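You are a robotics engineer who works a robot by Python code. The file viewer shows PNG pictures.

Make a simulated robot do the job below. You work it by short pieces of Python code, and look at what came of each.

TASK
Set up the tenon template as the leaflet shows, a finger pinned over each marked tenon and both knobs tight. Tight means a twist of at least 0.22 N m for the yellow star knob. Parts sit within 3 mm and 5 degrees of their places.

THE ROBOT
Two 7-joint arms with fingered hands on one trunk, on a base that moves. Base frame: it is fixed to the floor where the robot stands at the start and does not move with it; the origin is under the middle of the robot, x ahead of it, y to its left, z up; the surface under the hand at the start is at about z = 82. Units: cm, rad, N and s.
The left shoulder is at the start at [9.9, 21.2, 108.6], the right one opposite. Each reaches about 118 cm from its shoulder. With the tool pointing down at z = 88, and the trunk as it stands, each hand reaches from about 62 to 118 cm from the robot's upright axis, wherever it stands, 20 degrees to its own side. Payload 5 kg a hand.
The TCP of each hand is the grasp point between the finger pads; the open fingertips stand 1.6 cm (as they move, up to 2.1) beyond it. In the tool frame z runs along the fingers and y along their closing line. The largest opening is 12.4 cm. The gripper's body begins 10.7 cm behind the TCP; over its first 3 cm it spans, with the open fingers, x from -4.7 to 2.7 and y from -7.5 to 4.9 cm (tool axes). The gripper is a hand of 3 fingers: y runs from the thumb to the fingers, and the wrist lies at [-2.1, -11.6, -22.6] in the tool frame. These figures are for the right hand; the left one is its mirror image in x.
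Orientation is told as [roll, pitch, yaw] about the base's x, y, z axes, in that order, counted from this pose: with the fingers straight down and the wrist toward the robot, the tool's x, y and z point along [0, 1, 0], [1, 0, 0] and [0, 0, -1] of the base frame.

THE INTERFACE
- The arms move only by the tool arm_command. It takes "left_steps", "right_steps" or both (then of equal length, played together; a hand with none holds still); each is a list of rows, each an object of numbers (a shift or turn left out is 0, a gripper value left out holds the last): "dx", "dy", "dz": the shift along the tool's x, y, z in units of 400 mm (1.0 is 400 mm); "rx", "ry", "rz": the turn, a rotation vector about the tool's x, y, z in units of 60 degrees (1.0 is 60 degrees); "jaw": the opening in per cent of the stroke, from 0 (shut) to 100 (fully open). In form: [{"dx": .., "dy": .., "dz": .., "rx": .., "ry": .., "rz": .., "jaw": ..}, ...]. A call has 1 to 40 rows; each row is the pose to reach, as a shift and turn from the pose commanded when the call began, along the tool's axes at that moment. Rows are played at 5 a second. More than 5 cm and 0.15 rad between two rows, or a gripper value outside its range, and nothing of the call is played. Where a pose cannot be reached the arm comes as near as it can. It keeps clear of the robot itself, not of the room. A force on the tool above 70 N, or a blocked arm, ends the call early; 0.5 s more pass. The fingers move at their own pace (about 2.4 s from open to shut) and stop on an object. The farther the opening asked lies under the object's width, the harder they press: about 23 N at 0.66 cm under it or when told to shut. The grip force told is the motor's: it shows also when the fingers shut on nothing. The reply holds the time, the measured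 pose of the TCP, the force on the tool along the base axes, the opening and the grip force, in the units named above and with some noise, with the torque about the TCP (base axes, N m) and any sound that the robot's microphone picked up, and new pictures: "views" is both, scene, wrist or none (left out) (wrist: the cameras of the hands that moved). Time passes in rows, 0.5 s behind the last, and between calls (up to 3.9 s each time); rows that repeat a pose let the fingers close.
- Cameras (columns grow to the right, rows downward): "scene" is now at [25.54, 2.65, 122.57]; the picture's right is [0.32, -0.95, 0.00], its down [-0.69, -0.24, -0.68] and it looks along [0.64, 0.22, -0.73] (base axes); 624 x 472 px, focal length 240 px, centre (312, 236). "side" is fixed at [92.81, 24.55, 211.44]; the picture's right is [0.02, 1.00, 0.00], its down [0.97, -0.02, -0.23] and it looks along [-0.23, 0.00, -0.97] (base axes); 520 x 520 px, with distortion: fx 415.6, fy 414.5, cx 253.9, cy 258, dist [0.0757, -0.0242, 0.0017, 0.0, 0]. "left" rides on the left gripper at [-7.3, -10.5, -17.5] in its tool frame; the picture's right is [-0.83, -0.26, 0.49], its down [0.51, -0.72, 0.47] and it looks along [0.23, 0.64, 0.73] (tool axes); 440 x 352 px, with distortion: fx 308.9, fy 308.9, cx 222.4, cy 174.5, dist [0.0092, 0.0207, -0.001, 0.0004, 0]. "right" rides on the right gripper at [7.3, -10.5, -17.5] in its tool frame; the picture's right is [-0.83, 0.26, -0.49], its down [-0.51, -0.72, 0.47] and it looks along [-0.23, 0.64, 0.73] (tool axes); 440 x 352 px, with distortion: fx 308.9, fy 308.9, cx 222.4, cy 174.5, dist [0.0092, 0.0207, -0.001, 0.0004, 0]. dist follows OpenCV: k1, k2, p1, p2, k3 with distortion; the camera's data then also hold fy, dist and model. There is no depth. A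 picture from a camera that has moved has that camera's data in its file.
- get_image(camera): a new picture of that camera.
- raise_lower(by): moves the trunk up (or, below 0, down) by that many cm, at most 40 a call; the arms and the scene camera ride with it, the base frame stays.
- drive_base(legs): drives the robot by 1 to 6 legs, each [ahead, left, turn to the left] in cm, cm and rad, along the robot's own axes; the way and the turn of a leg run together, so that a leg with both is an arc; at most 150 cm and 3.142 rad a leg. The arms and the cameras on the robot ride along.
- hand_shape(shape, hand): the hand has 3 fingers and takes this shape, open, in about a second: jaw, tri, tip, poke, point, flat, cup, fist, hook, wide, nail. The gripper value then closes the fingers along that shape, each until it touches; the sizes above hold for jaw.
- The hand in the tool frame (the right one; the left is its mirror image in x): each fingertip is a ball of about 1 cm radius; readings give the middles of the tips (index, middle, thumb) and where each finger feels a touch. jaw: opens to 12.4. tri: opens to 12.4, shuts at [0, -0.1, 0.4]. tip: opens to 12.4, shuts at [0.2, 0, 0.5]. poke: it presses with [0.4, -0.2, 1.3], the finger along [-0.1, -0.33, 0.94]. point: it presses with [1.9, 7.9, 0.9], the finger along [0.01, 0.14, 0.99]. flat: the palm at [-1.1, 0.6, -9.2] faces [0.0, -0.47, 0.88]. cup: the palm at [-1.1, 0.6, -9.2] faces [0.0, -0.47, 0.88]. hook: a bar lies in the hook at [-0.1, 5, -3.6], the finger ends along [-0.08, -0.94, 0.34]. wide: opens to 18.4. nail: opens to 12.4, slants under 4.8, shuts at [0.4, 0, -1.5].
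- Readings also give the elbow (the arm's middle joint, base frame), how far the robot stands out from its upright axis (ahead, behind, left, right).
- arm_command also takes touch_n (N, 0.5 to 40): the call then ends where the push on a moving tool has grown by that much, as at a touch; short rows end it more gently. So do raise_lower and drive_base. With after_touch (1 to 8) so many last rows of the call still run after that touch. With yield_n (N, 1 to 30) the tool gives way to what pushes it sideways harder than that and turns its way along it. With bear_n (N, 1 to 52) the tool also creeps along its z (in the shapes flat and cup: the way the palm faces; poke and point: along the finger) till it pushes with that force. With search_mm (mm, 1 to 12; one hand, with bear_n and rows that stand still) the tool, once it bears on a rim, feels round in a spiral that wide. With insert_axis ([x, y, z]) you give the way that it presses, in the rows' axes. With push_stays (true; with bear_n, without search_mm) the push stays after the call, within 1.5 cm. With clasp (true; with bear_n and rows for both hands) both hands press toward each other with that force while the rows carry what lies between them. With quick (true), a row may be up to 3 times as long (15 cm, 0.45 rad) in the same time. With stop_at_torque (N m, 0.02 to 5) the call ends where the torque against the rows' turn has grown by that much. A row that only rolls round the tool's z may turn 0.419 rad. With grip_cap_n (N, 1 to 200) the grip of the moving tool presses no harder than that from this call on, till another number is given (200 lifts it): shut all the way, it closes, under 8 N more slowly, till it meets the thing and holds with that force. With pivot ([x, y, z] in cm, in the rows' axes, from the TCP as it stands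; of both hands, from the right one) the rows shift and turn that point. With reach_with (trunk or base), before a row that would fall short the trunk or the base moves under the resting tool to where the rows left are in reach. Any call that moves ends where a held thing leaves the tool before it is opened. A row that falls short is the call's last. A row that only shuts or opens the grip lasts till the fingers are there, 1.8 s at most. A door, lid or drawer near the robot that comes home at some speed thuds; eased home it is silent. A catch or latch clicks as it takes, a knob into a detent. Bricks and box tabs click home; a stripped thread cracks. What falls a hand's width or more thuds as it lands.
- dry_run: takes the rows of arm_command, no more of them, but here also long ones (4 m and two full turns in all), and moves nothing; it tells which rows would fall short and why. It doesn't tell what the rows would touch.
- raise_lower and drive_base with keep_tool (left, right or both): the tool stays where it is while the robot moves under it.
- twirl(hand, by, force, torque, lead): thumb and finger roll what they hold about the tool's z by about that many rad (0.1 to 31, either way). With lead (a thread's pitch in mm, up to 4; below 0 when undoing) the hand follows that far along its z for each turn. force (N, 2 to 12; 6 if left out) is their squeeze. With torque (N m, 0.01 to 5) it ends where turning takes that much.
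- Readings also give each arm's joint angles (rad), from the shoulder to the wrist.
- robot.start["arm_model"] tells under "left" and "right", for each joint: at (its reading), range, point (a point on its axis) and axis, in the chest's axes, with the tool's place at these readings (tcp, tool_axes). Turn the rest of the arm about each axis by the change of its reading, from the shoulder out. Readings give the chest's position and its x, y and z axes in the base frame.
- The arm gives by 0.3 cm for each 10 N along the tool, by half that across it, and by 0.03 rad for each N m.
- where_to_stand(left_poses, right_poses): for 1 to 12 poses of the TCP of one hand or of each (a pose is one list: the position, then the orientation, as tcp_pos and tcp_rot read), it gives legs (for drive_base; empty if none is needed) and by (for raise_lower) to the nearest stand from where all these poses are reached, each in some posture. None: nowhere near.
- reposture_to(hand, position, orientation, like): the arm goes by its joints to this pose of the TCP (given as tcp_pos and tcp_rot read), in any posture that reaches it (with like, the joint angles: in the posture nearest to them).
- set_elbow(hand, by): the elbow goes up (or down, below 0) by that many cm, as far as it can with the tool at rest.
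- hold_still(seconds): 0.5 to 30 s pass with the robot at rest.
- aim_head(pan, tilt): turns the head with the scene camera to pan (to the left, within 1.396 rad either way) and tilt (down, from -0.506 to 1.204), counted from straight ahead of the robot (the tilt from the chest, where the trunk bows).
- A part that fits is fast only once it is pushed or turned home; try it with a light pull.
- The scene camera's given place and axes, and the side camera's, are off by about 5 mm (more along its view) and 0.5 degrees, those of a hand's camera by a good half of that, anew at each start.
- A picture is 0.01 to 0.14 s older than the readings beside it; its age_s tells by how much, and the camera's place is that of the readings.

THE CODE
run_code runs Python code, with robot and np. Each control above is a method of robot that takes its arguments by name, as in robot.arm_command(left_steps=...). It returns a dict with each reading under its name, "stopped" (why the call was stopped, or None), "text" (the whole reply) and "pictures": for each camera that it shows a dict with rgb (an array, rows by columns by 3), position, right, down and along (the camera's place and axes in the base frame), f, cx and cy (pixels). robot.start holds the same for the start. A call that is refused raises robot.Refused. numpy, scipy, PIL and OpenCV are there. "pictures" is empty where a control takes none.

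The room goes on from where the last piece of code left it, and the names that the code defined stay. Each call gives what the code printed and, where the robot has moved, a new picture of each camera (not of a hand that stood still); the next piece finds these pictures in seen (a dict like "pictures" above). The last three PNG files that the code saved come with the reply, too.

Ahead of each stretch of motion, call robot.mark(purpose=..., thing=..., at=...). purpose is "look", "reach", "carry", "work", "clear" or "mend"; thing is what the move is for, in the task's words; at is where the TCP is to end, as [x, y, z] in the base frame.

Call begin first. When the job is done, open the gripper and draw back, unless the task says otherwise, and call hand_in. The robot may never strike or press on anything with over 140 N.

Request:
begin()

```text
The code runs in /workdir/runs/start0.
clock: 0.0
left_tcp_pos: [73.06, 44.98, 119.36]
left_tcp_rot: [0.0, 0.001, 0.0]
left_contact_force: [0.3, 0.3, 0.5]
left_ft_torque: [0.0, -0.03, -0.02]
left_finger_gap: 12.35
left_grip_force: 0.0
left_shape: jaw
left_fingertips: [[-0.91, 7.06, 0.41], [1.57, 7.05, 0.56], [0.0, -7.19, 0.28]]
left_joint angles: [1.958, 0.902, -0.361, 1.682, 1.068, -2.011, 0.344]
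left_elbow: [40.45, 57.98, 104.94]
right_tcp_pos: [63.16, -16.7, 109.01]
right_tcp_rot: [-0.001, 0.0, 0.0]
right_contact_force: [0.2, -0.5, 0.6]
right_ft_torque: [-0.02, 0.0, -0.02]
right_finger_gap: 12.39
right_grip_force: 0.1
right_shape: jaw
right_fingertips: [[0.9, 7.13, 0.39], [-1.48, 7.23, 0.5], [0.03, -7.17, 0.23]]
right_joint angles: [2.023, 0.798, -0.75, 2.215, -1.941, 2.0, -2.04]
right_elbow: [44.96, -53.69, 105.0]
trunk travel left (down, up): [-27.5, 28.8]
robot x, y, heading: [0.24, -0.09, 0.003]
stands out: [82.7, 29.7, 67.2, 63.0]
chest position: [8.33, -0.01, 109.84]
chest axes: [[0.8074, 0.0, -0.59], [0.0, 1.0, 0.0], [0.59, 0.0, 0.8074]]
head pan, tilt: [0.328, 0.822]
at 0 s; pictures: scene, right, left, side
```

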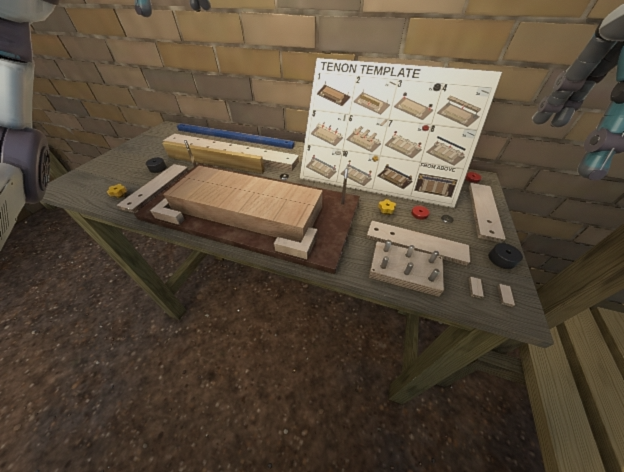

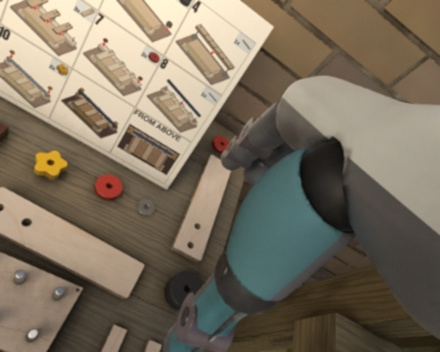

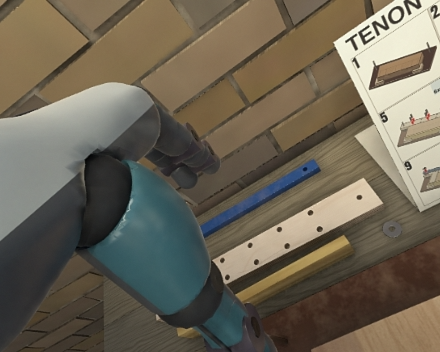

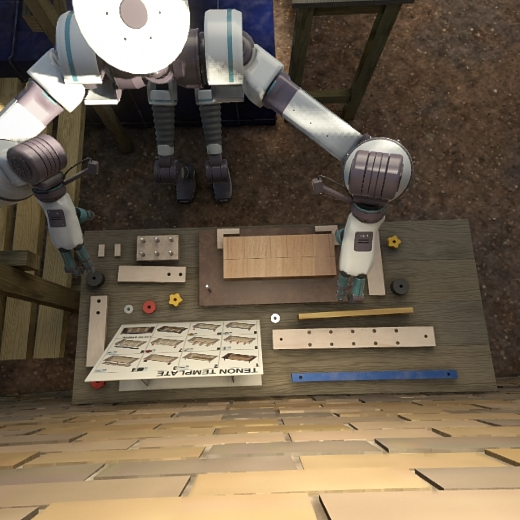

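```python
import numpy as np, cv2, os
from PIL import Image
print(robot.start.keys())
for k,v in robot.start['pictures'].items():
    print(k,{a:(b if a!='rgb' else b.shape) for a,b in v.items()})
print(robot.start['arm_model'])
def crop(pic,box,s,name):
    im=Image.fromarray(pic['rgb'] if isinstance(pic,dict) else pic).crop(box)
    im=im.resize((int(im.width*s),int(im.height*s)),Image.LANCZOS); im.save(name)
P=robot.start['pictures']
crop(P['scene'],(290,50,510,215),6,'a.png')
crop(P['right'],(0,0,300,220),4.5,'b.png')
crop(P['side'],(60,200,510,420),3.4,'c.png')
```

```text
dict_keys(['stopped', 'text', 'clock', 'left_tcp_pos', 'left_tcp_rot', 'left_contact_force', 'left_ft_torque', 'left_finger_gap', 'left_grip_force', 'left_shape', 'left_fingertips', 'left_joint angles', 'left_elbow', 'right_tcp_pos', 'right_tcp_rot', 'right_contact_force', 'right_ft_torque', 'right_finger_gap', 'right_grip_force', 'right_shape', 'right_fingertips', 'right_joint angles', 'right_elbow', 'trunk travel left (down, up)', 'robot x, y, heading', 'stands out', 'chest position', 'chest axes', 'head pan, tilt', 'pictures', 'arm_model'])
scene {'position': array([ 25.54,   2.65, 122.57]), 'right': array([ 0.323 , -0.9464,  0.    ]), 'down': array([-0.6935, -0.2367, -0.6804]), 'along': array([ 0.644 ,  0.2198, -0.7328]), 'f': 239.7, 'cx': 312.0, 'cy': 236.0, 'age_s': 0.088, 'rgb': (472, 624, 3)}
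right {'position': array([ 52.75,  -9.33, 126.52]), 'right': array([ 0.2612, -0.8298,  0.4932]), 'down': array([-0.7219, -0.507 , -0.4709]), 'along': array([ 0.6408, -0.2331, -0.7315]), 'f': 308.9, 'cx': 222.4, 'cy': 174.5, 'fy': 308.9, 'dist': array([ 0.0092,  0.0207, -0.001 ,  0.0004,  0.    ]), 'model': 'radial', 'age_s': 0.08, 'rgb': (352, 440, 3)}
left {'position': array([ 62.63,  37.62, 136.89]), 'right': array([-0.2622, -0.8299, -0.4925]), 'down': array([-0.7212,  0.5075, -0.4715]), 'along': array([ 0.6413,  0.2316, -0.7315]), 'f': 308.9, 'cx': 222.4, 'cy': 174.5, 'fy': 308.9, 'dist': array([ 0.0092,  0.0207, -0.001 ,  0.0004,  0.    ]), 'model': 'radial', 'age_s': 0.1, 'rgb': (352, 440, 3)}
side {'position': array([ 92.81,  24.55, 211.44]), 'right': array([0.0216, 0.9998, 0.    ]), 'down': array([ 0.9732, -0.021 , -0.2289]), 'along': array([-0.2289,  0.0049, -0.9734]), 'f': 415.6, 'cx': 253.9, 'cy': 258.0, 'fy': 414.5, 'dist': array([ 0.0757, -0.0242,  0.0017,  0.    ,  0.    ]), 'model': 'radial', 'age_s': 0.081, 'rgb': (520, 520, 3)}
{'left': {'at': [1.95756, 0.90251, -0.36059, 1.6832, 1.06727, -2.0101, 0.344], 'range': [[-1.15192, 2.96706], [-0.40143, 2.56563], [-2.56563, 2.56563], [0.03491, 2.51327], [-2.86234, 2.86234], [-2.00713, 2.00713], [-3.00197, 3.00197]], 'point': [[2.0, 12.79, 0.0], [2.0, 21.17, 0.0], [10.24, 32.44, 3.35], [29.11, 57.94, 14.67], [28.85, 56.33, 29.16], [24.04, 47.17, 57.35], [29.31, 47.17, 55.75]], 'axis': [[0.0, -1.0, 0.0], [-0.3772, 0.0, 0.9261], [-0.5739, -0.7849, -0.2338], [0.8132, -0.5798, -0.0498], [0.1602, 0.3053, -0.9387], [-0.0977, -0.9414, -0.3228], [-0.9571, -0.0001, 0.2897]], 'slides': [False, False, False, False, False, False, False], 'tcp': [46.7, 45.03, 45.97], 'tool_axes': [[0.0, 1.0, 0.0], [0.8074, 0.0, 0.59], [0.59,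 0.0001, -0.8074]]}, 'right': {'at': [2.02249, 0.79796, -0.75102, 2.21412, -1.94116, 2.00102, -2.04029], 'range': [[-1.15192, 2.96706], [-0.40143, 2.56563], [-2.56563, 2.56563], [0.03491, 2.51327], [-2.86234, 2.86234], [-2.00713, 2.00713], [-3.00197, 3.00197]], 'point': [[2.0, -12.8, 0.0], [2.0, -21.17, 0.0], [11.01, -31.45, 4.37], [32.48, -53.71, 17.71], [30.58, -43.29, 27.72], [22.16, -18.94, 43.16], [27.43, -18.94, 41.57]], 'axis': [[0.0, -1.0, 0.0], [0.4365, 0.0, -0.8997], [0.6282, -0.7159, 0.3048], [-0.7687, -0.5104, 0.3855], [-0.2805, 0.8106, 0.514], [-0.2577, 0.4523, -0.8539], [0.9573, -0.0001, -0.289]], 'slides': [False, False, False, False, False, False, False], 'tcp': [44.83, -16.81, 31.8], 'tool_axes': [[0.0, 1.0, -0.0002], [0.8069, 0.0001, 0.5907], [0.5907, -0.0002, -0.8069]]}}
at 0 s; pictures: a.png, b.png, c.png
```

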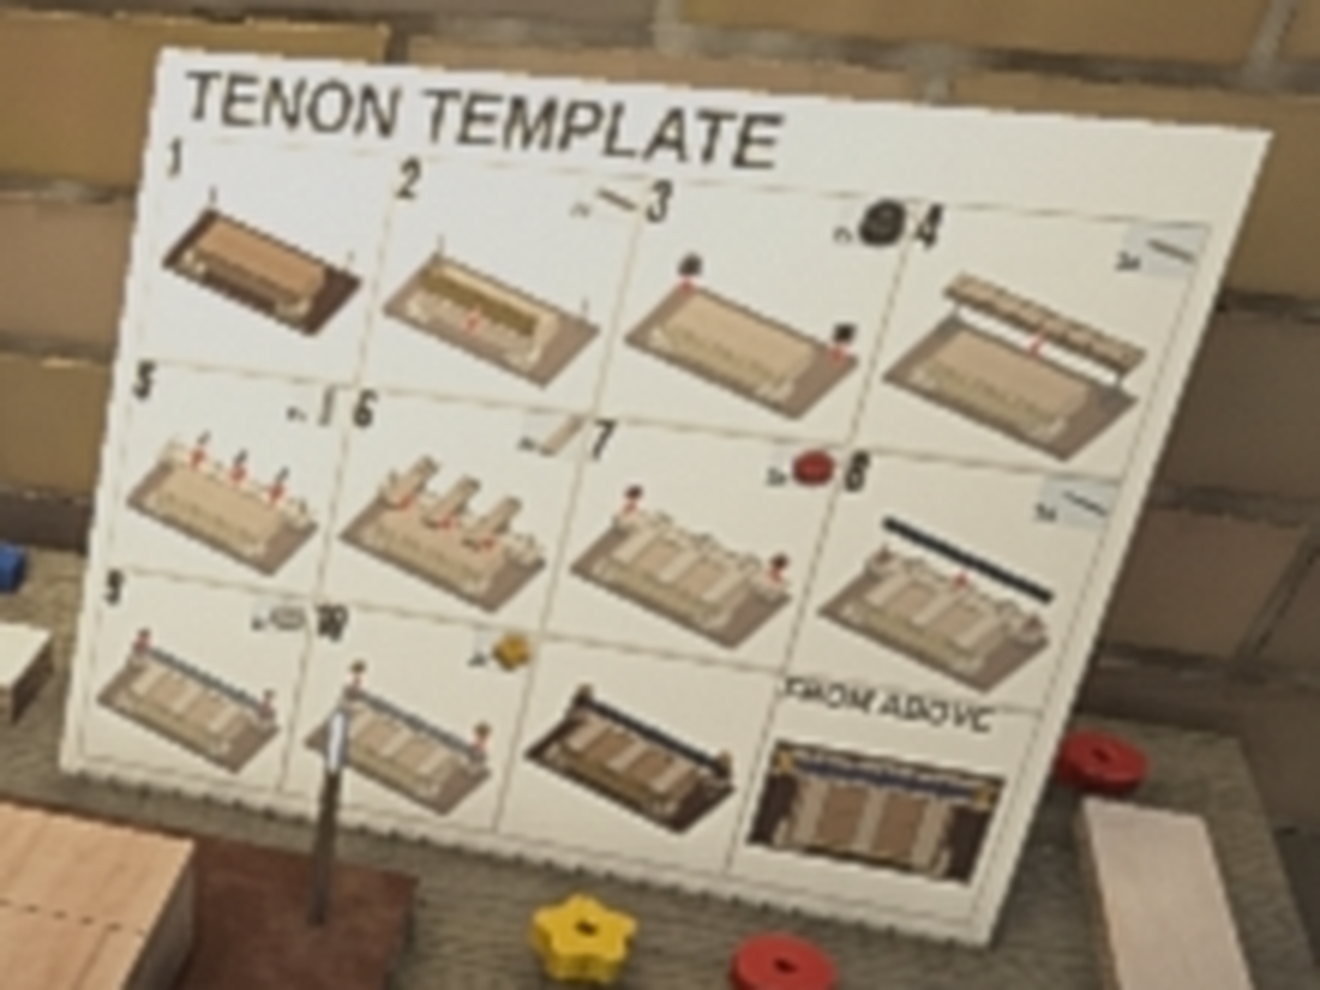

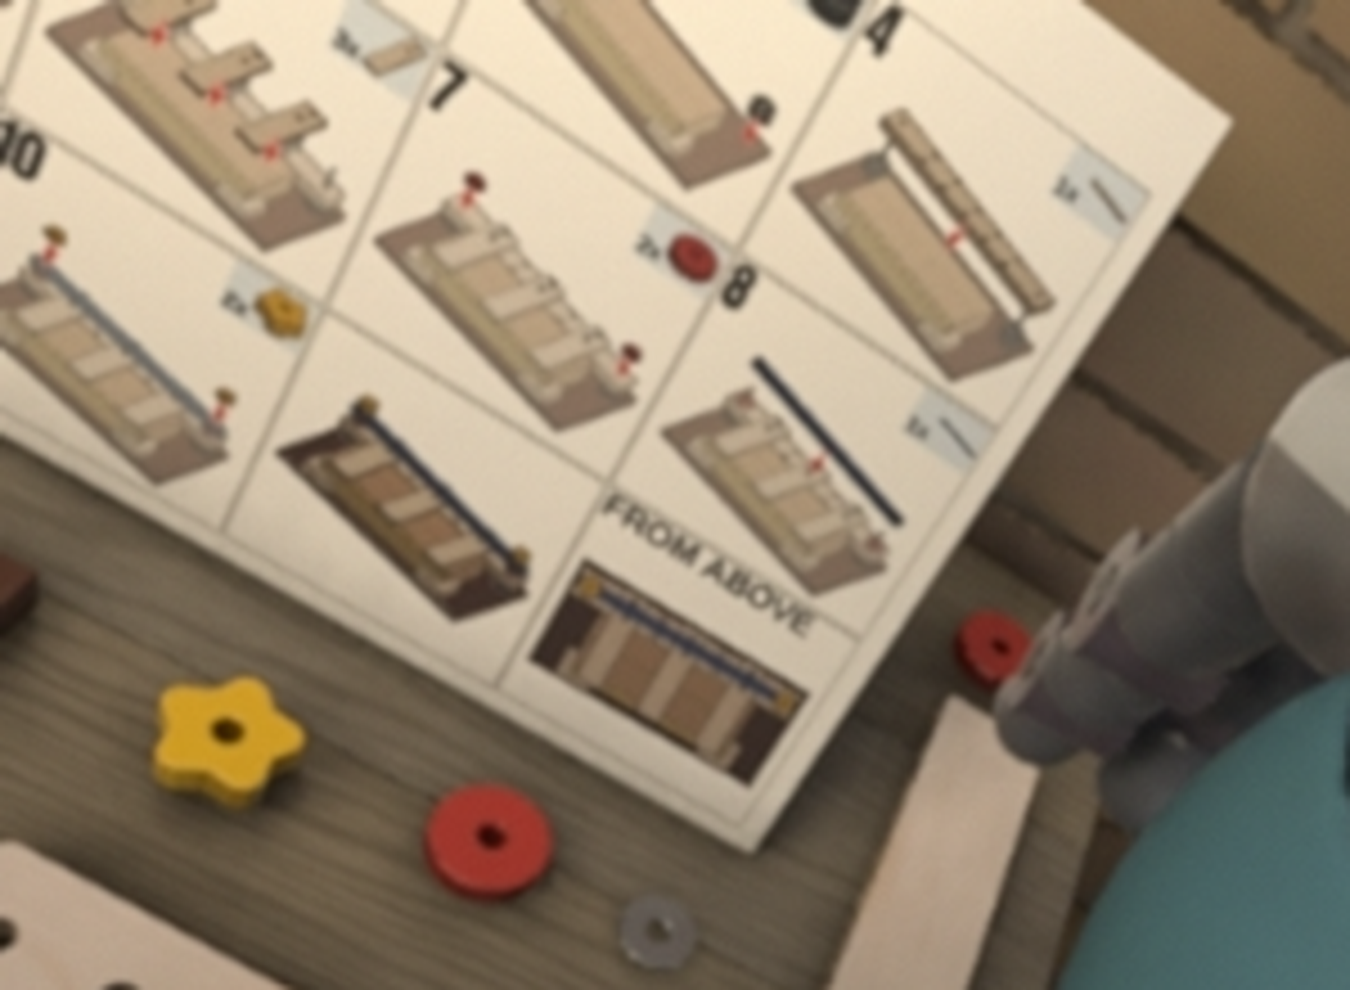

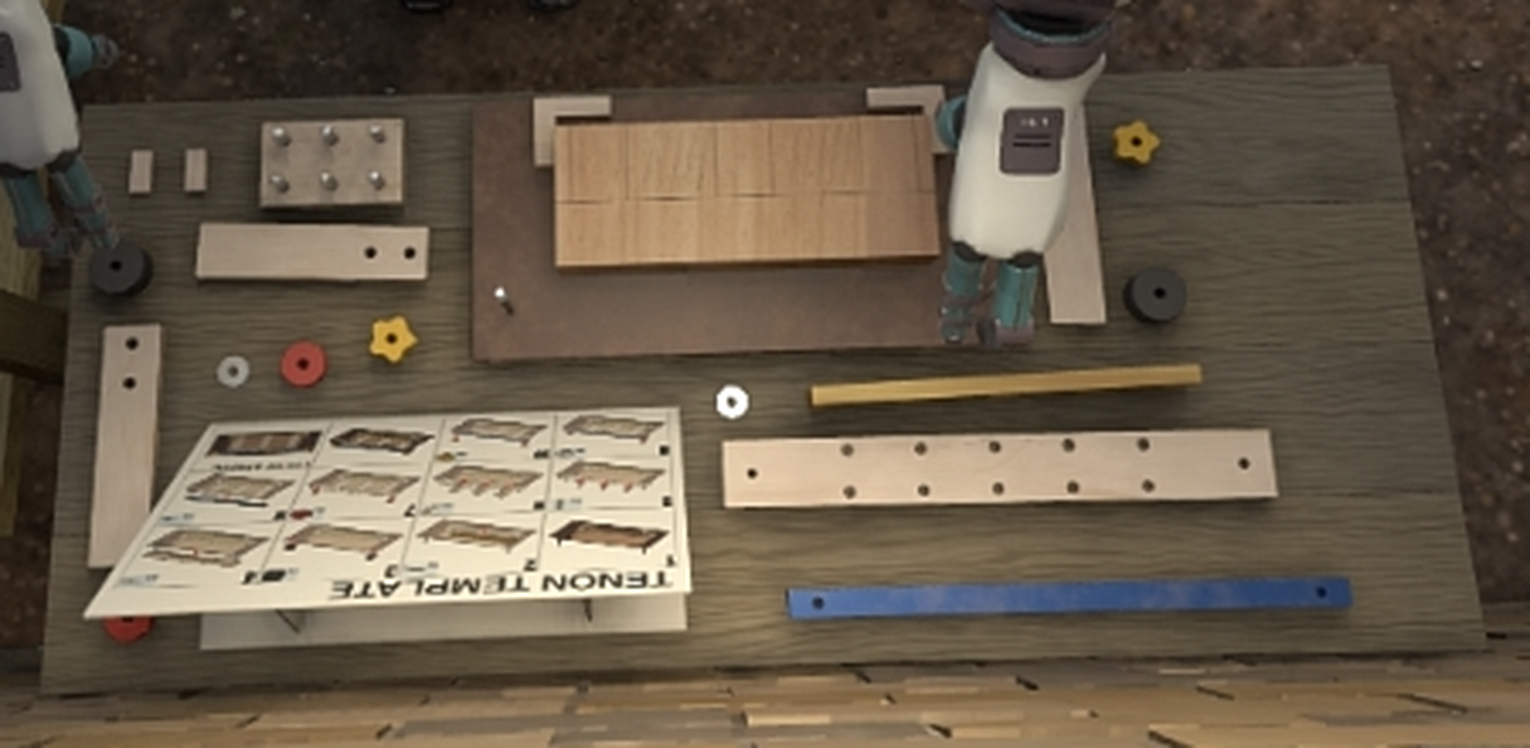

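```python
def avg(cam,n=8):
    ims=[]
    for i in range(n):
        r=robot.get_image(camera=cam)
        p=r['pictures'][cam]; ims.append(p['rgb'].astype(np.float32))
    p=dict(p); p['rgb']=np.clip(np.mean(ims,0),0,255).astype(np.uint8); p['f32']=np.mean(ims,0); p['std']=np.std(ims,0).mean()
    return p,r
S0={}
for c in ['scene','side','left','right']:
    S0[c],r=avg(c,8); print(c,S0[c]['std'],r['text'][:200], r.get('clock'))
crop(S0['scene'],(100,120,370,290),5.5,'a.png')
crop(S0['side'],(190,215,400,320),7,'b.png')
crop(S0['left'],(140,0,440,352),3.5,'c.png')
```

```text
scene 0.6910858 taken None
side 0.698455 taken None
left 5.481392 taken None
right 5.3846087 taken None
at 0 s; pictures: a.png, b.png, c.png
```

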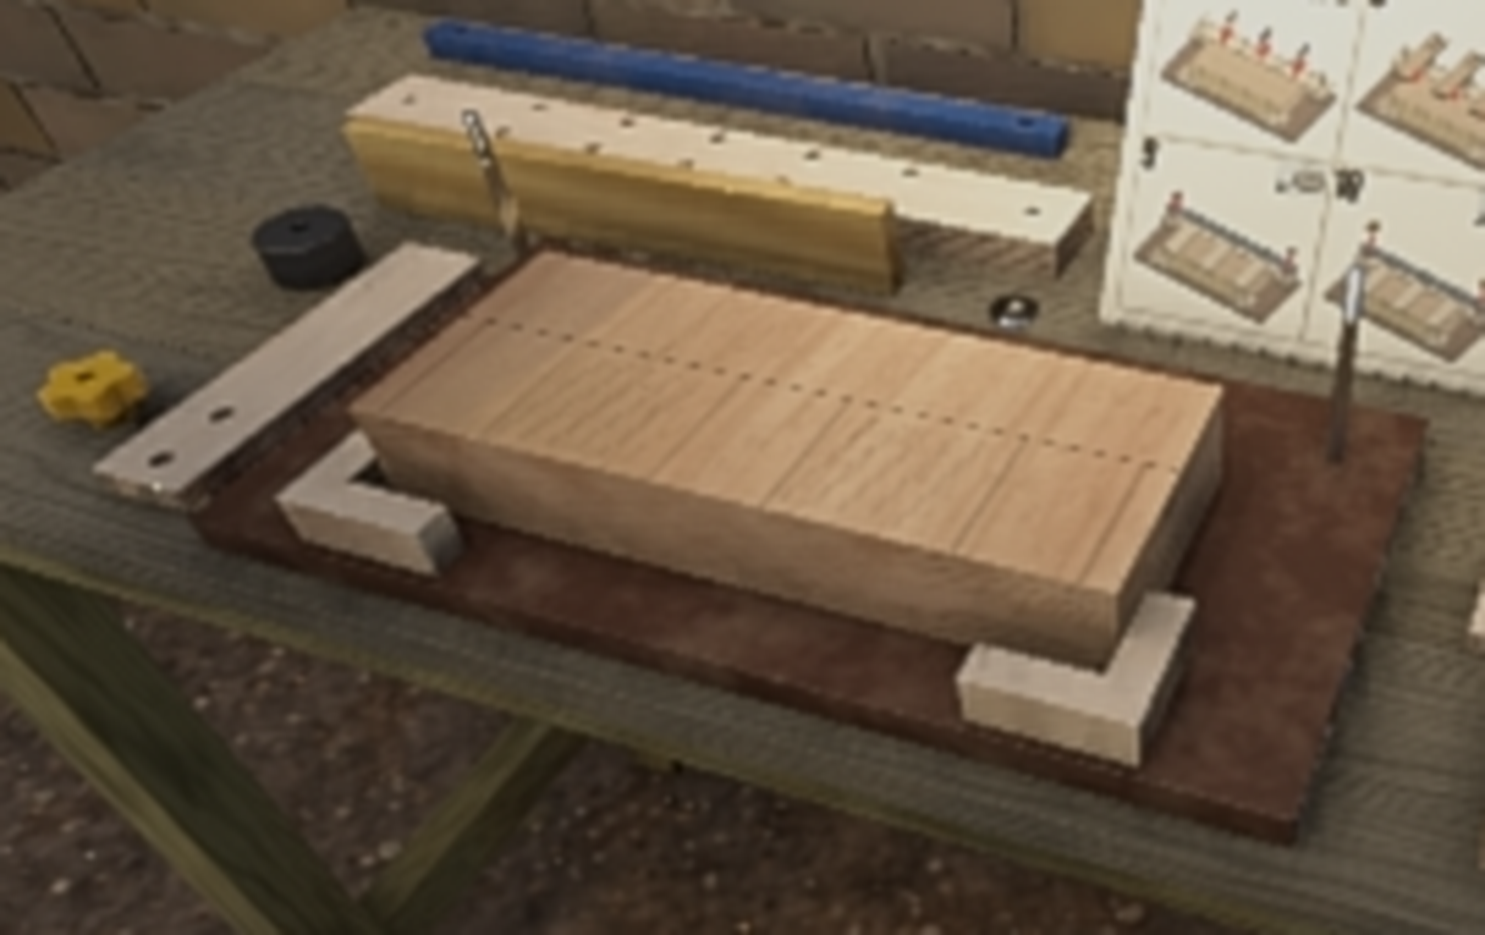

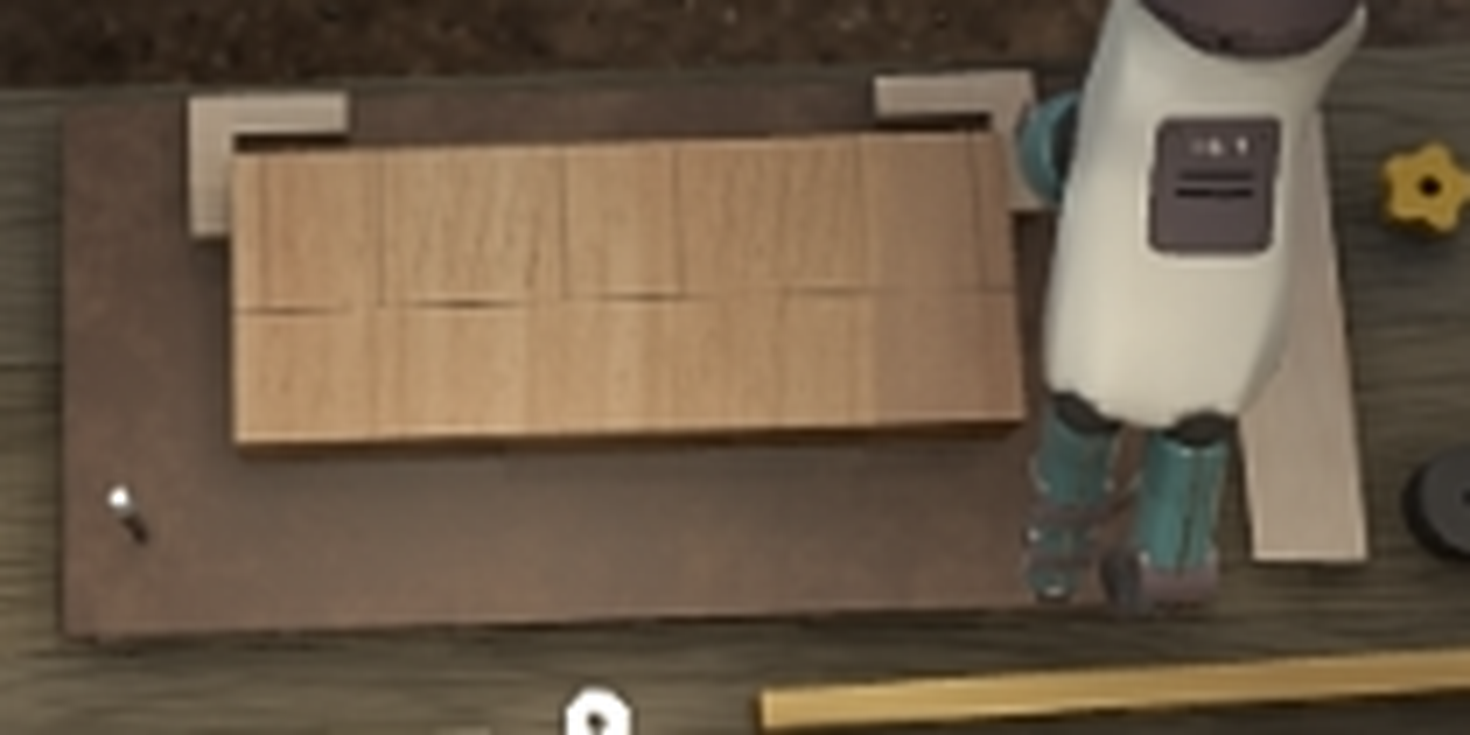

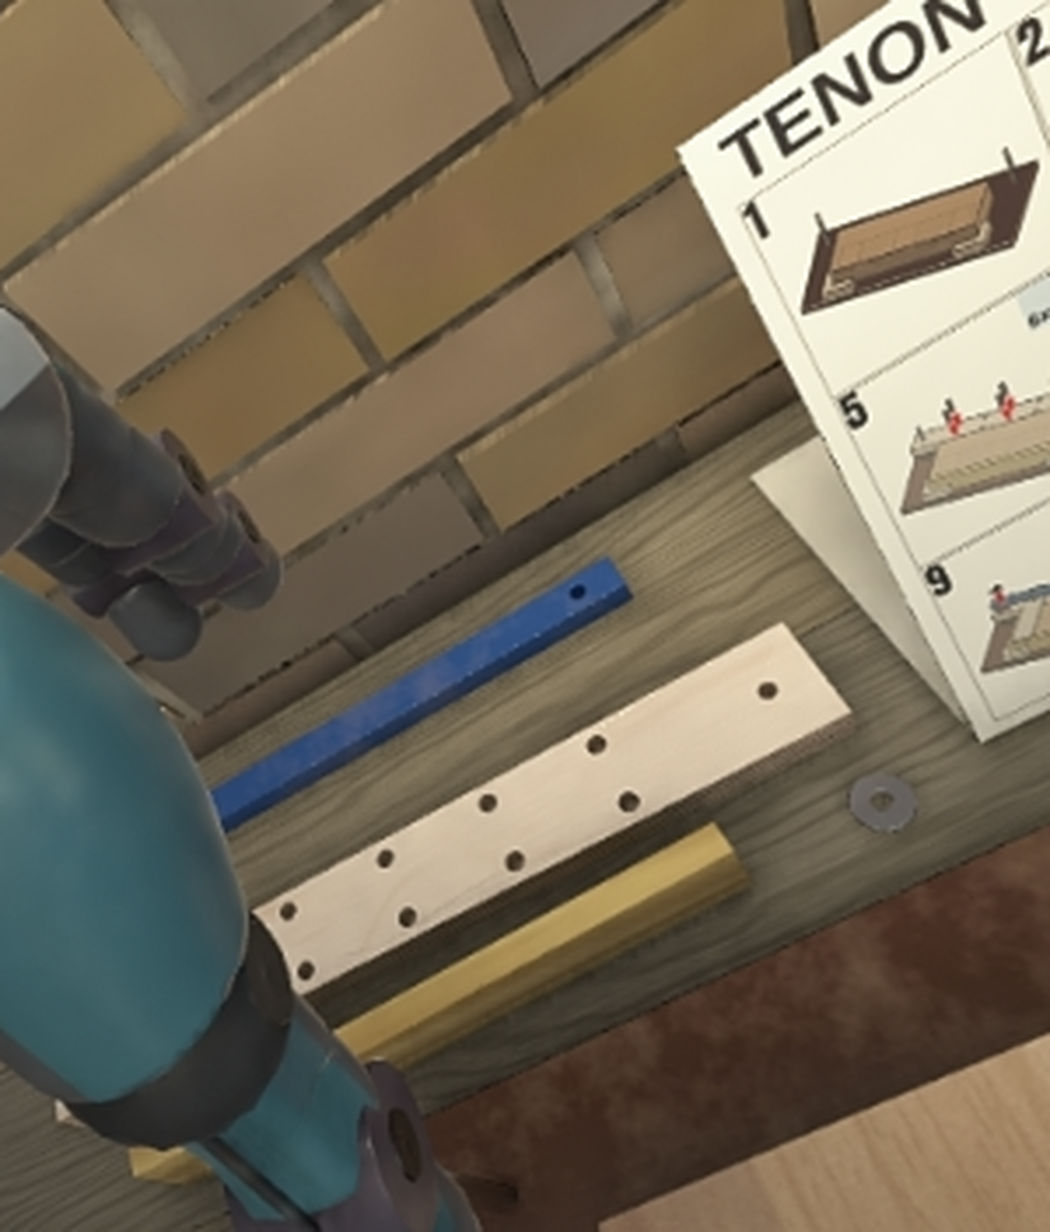

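```python
def camR(p): return np.array([p['right'],p['down'],p['along']],float)
def Kof(p): return np.array([[p['f'],0,p['cx']],[0,p.get('fy',p['f']),p['cy']],[0,0,1.]])
def proj(p,X):
    X=np.atleast_2d(np.array(X,float)); c=(X-np.array(p['position']))@camR(p).T
    x=c[:,0]/c[:,2]; y=c[:,1]/c[:,2]
    if 'dist' in p:
        k1,k2,p1,p2,k3=p['dist']; r2=x*x+y*y; d=1+k1*r2+k2*r2*r2+k3*r2**3
        x,y=x*d+2*p1*x*y+p2*(r2+2*x*x), y*d+p1*(r2+2*y*y)+2*p2*x*y
    return np.stack([p['f']*x+p['cx'],p.get('fy',p['f'])*y+p['cy']],1)
def ray(p,uv):
    uv=np.array(uv,float).reshape(-1,1,2)
    n=cv2.undistortPoints(uv,Kof(p),np.array(p.get('dist',np.zeros(5)),float)).reshape(-1,2)
    d=np.c_[n,np.ones(len(n))]@np.linalg.inv(camR(p)).T
    return d/np.linalg.norm(d,axis=1,keepdims=True)
def onz(p,uv,z):
    d=ray(p,uv); o=np.array(p['position']); return (o+d*((z-o[2])/d[:,2])[:,None]).squeeze()
def tri(obs):
    A=np.zeros((3,3)); b=np.zeros(3)
    for p,uv in obs:
        d=ray(p,uv)[0]; M=np.eye(3)-np.outer(d,d); A+=M; b+=M@np.array(p['position'])
    X=np.linalg.solve(A,b)
    return X,[np.round(proj(p,X)[0]-np.array(uv),1) for p,uv in obs]
from PIL import ImageDraw
def gcrop(pic,box,s,name,step=10,pts=None):
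    # pixel-centre coordinates grid
    im=Image.fromarray(pic['rgb']).crop(box); im=im.resize((int(im.width*s),int(im.height*s)),Image.BICUBIC)
    d=ImageDraw.Draw(im)
    for u in range((box[0]//step+1)*step,box[2],step):
        x=(u-box[0]+.5)*s; d.line([(x,0),(x,8)],fill=(0,255,0)); d.text((x+2,8),str(u),fill=(0,255,0))
    for v in range((box[1]//step+1)*step,box[3],step):
        y=(v-box[1]+.5)*s; d.line([(0,y),(8,y)],fill=(0,255,0)); d.text((10,y-5),str(v),fill=(0,255,0))
    if pts is not None:
        for u,v in pts:
            x=(u-box[0]+.5)*s;y=(v-box[1]+.5)*s; d.line([(x-5,y),(x+5,y)],fill=(0,255,255)); d.line([(x,y-5),(x,y+5)],fill=(0,255,255))
    im.save(name); return im
def ortho(p,z,xr,yr,s,name=None,grid=1,pts=None):
    # image: right = -y, up = +x
    xs=np.arange(xr[1],xr[0],-1/s); ys=np.arange(yr[1],yr[0],-1/s)
    Y,X=np.meshgrid(ys,xs); uv=proj(p,np.c_[X.ravel(),Y.ravel(),np.full(X.size,z)]).astype(np.float32)
    o=cv2.remap(p['rgb'],uv[:,0].reshape(X.shape),uv[:,1].reshape(X.shape),cv2.INTER_CUBIC)
    im=Image.fromarray(o); d=ImageDraw.Draw(im)
    if grid:
        for x in np.arange(np.ceil(xr[0]/grid)*grid,xr[1],grid):
            v=(xr[1]-x)*s; d.line([(0,v),(8,v)],fill=(0,255,0)); d.text((10,v-5),'%g'%x,fill=(0,255,0))
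            for y in np.arange(np.ceil(yr[0]/grid)*grid,yr[1],grid):
                u=(yr[1]-y)*s; d.ellipse([u-1,v-1,u+1,v+1],fill=(0,255,0))
        for y in np.arange(np.ceil(yr[0]/grid)*grid,yr[1],grid):
            u=(yr[1]-y)*s; d.line([(u,0),(u,8)],fill=(0,255,0)); d.text((u+2,8),'%g'%y,fill=(0,255,0))
    if pts is not None:
        for q in pts:
            u=(yr[1]-q[1])*s; v=(xr[1]-q[0])*s; d.line([(u-6,v),(u+6,v)],fill=(0,255,255)); d.line([(u,v-6),(u,v+6)],fill=(0,255,255))
    if name: im.save(name)
    return im
np.set_printoptions(precision=2,suppress=True,linewidth=150)
gcrop(S0['scene'],(355,160,545,320),7,'a.png')
gcrop(S0['side'],(70,225,210,400),7,'b.png')
gcrop(S0['right'],(0,110,260,352),5,'c.png',20)
```

```text
at 0 s; pictures: a.png, b.png, c.png
```

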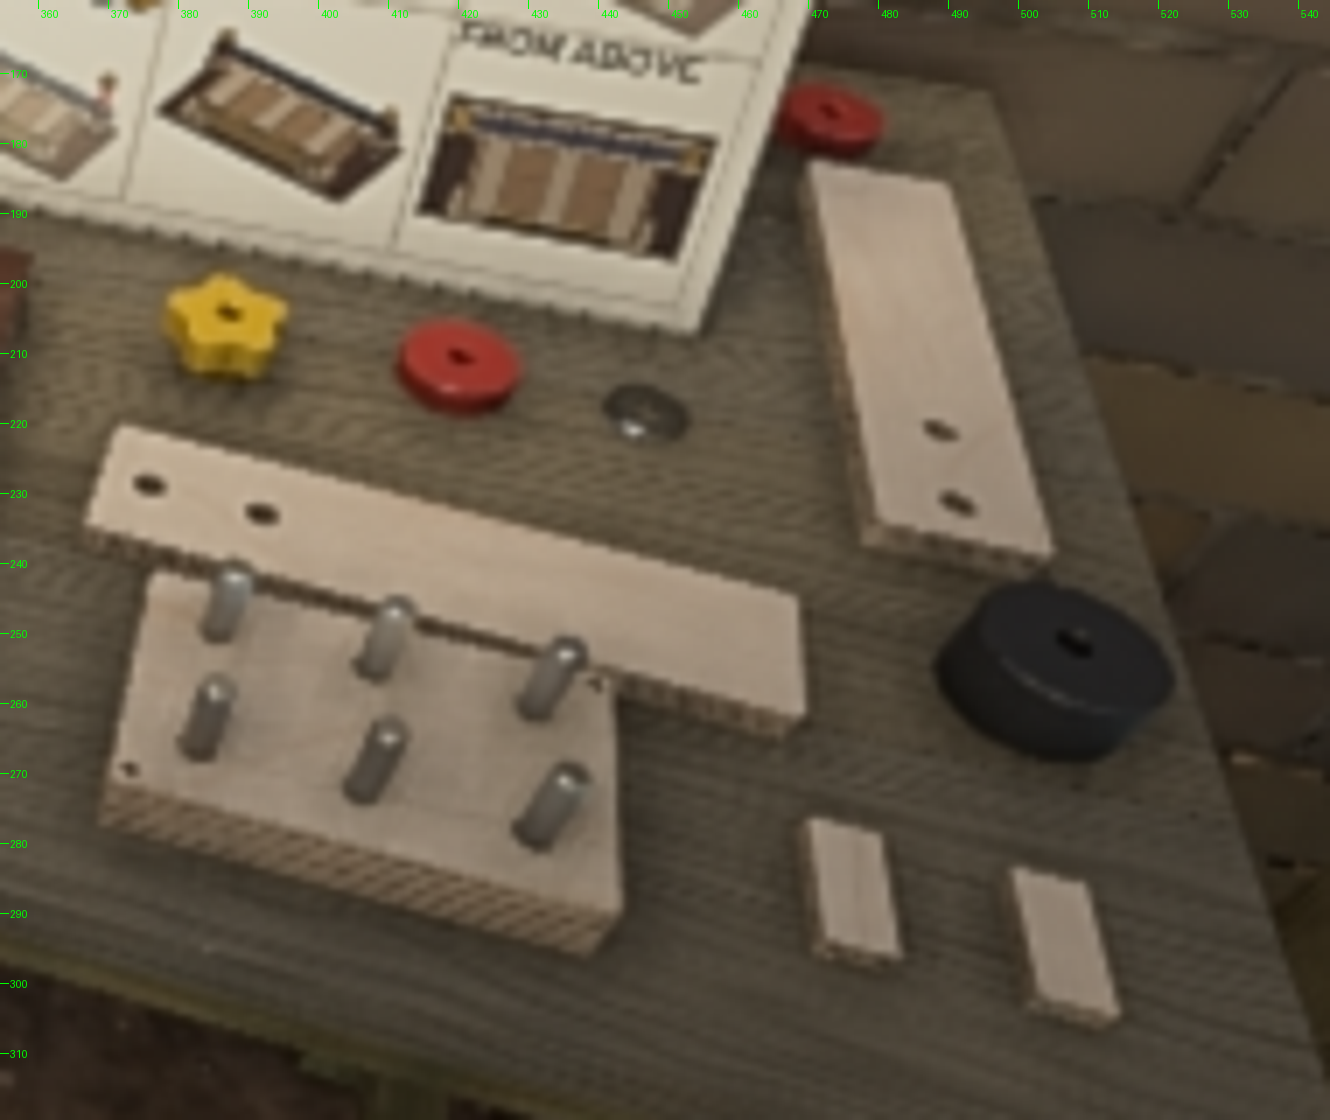

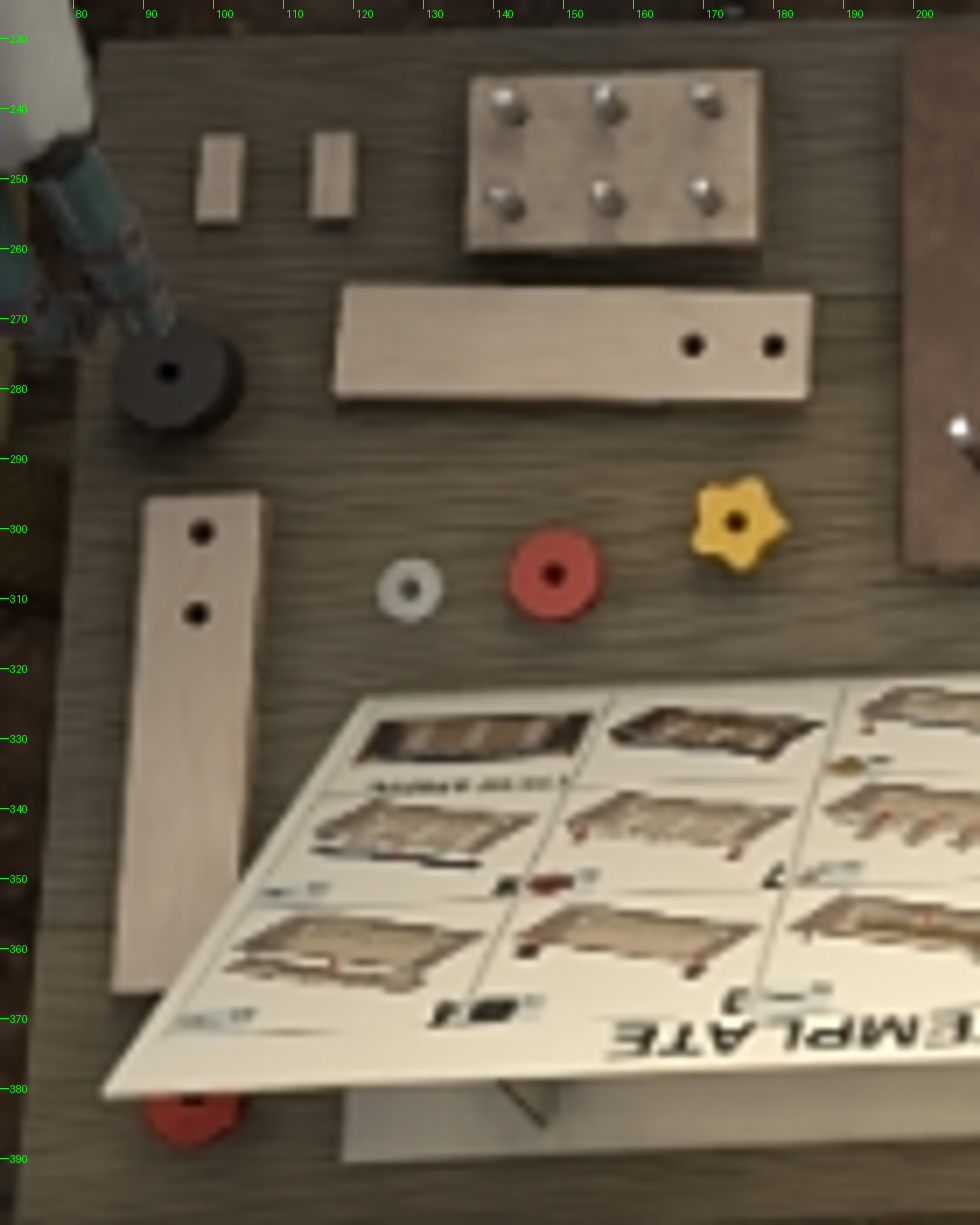

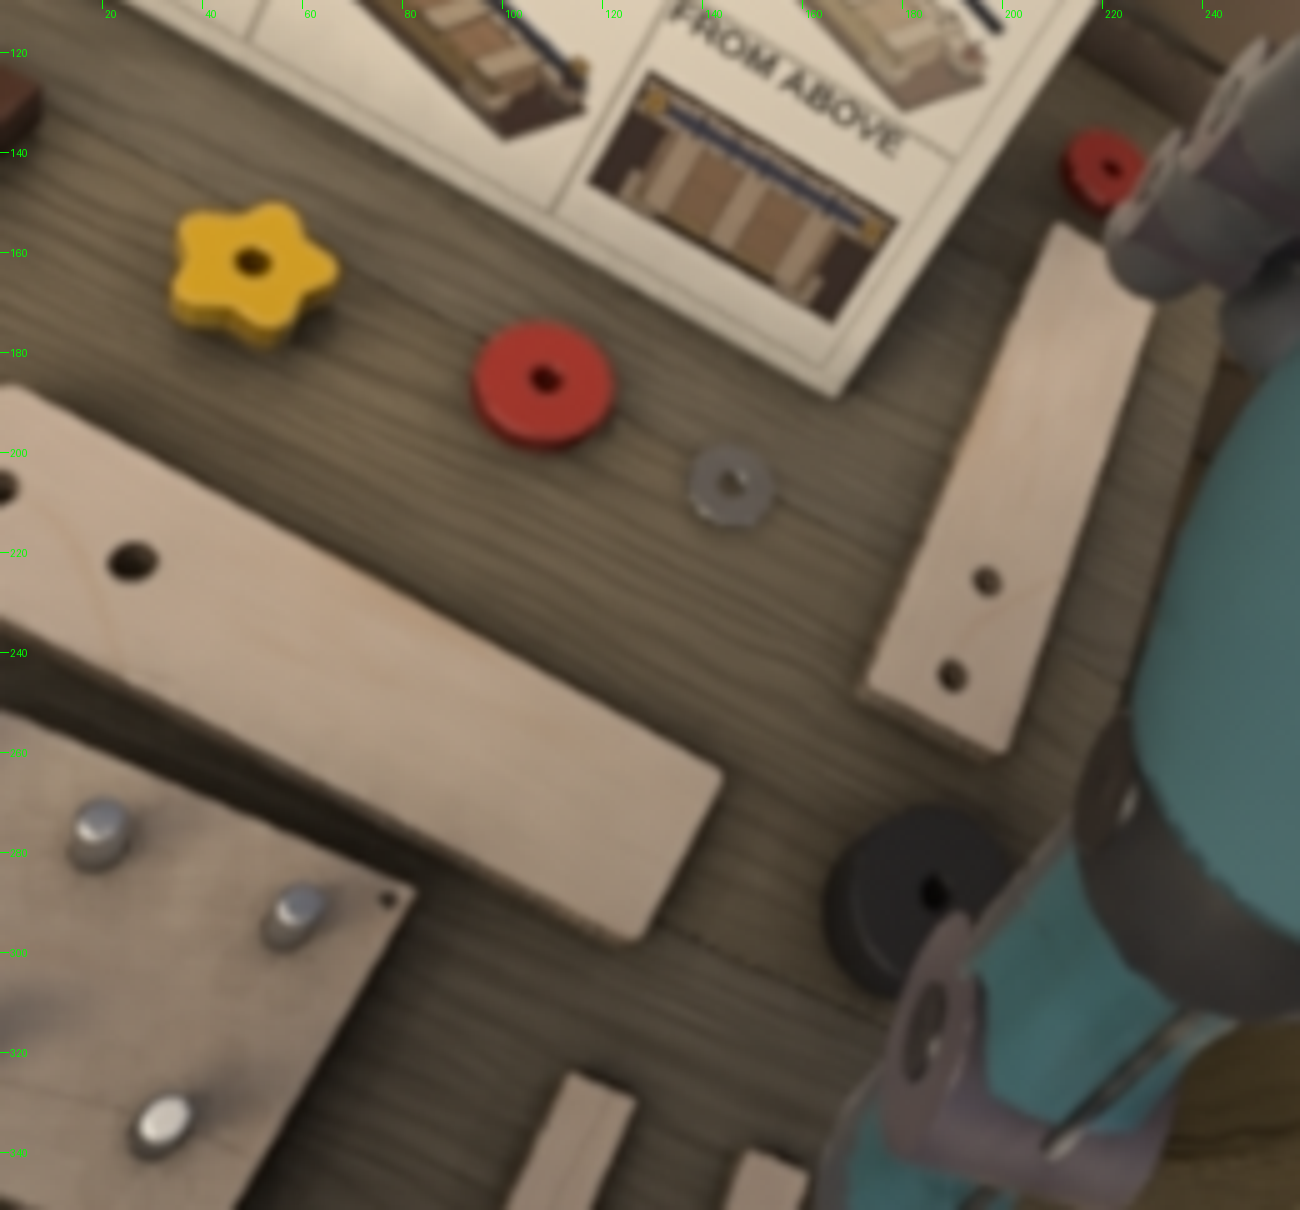

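```python
gcrop(S0['scene'],(100,115,310,235),7,'a.png')
gcrop(S0['side'],(260,215,470,395),7,'b.png')
gcrop(S0['left'],(150,140,440,352),5,'c.png',20)
```

```text
at 0 s; pictures: a.png, b.png, c.png
```

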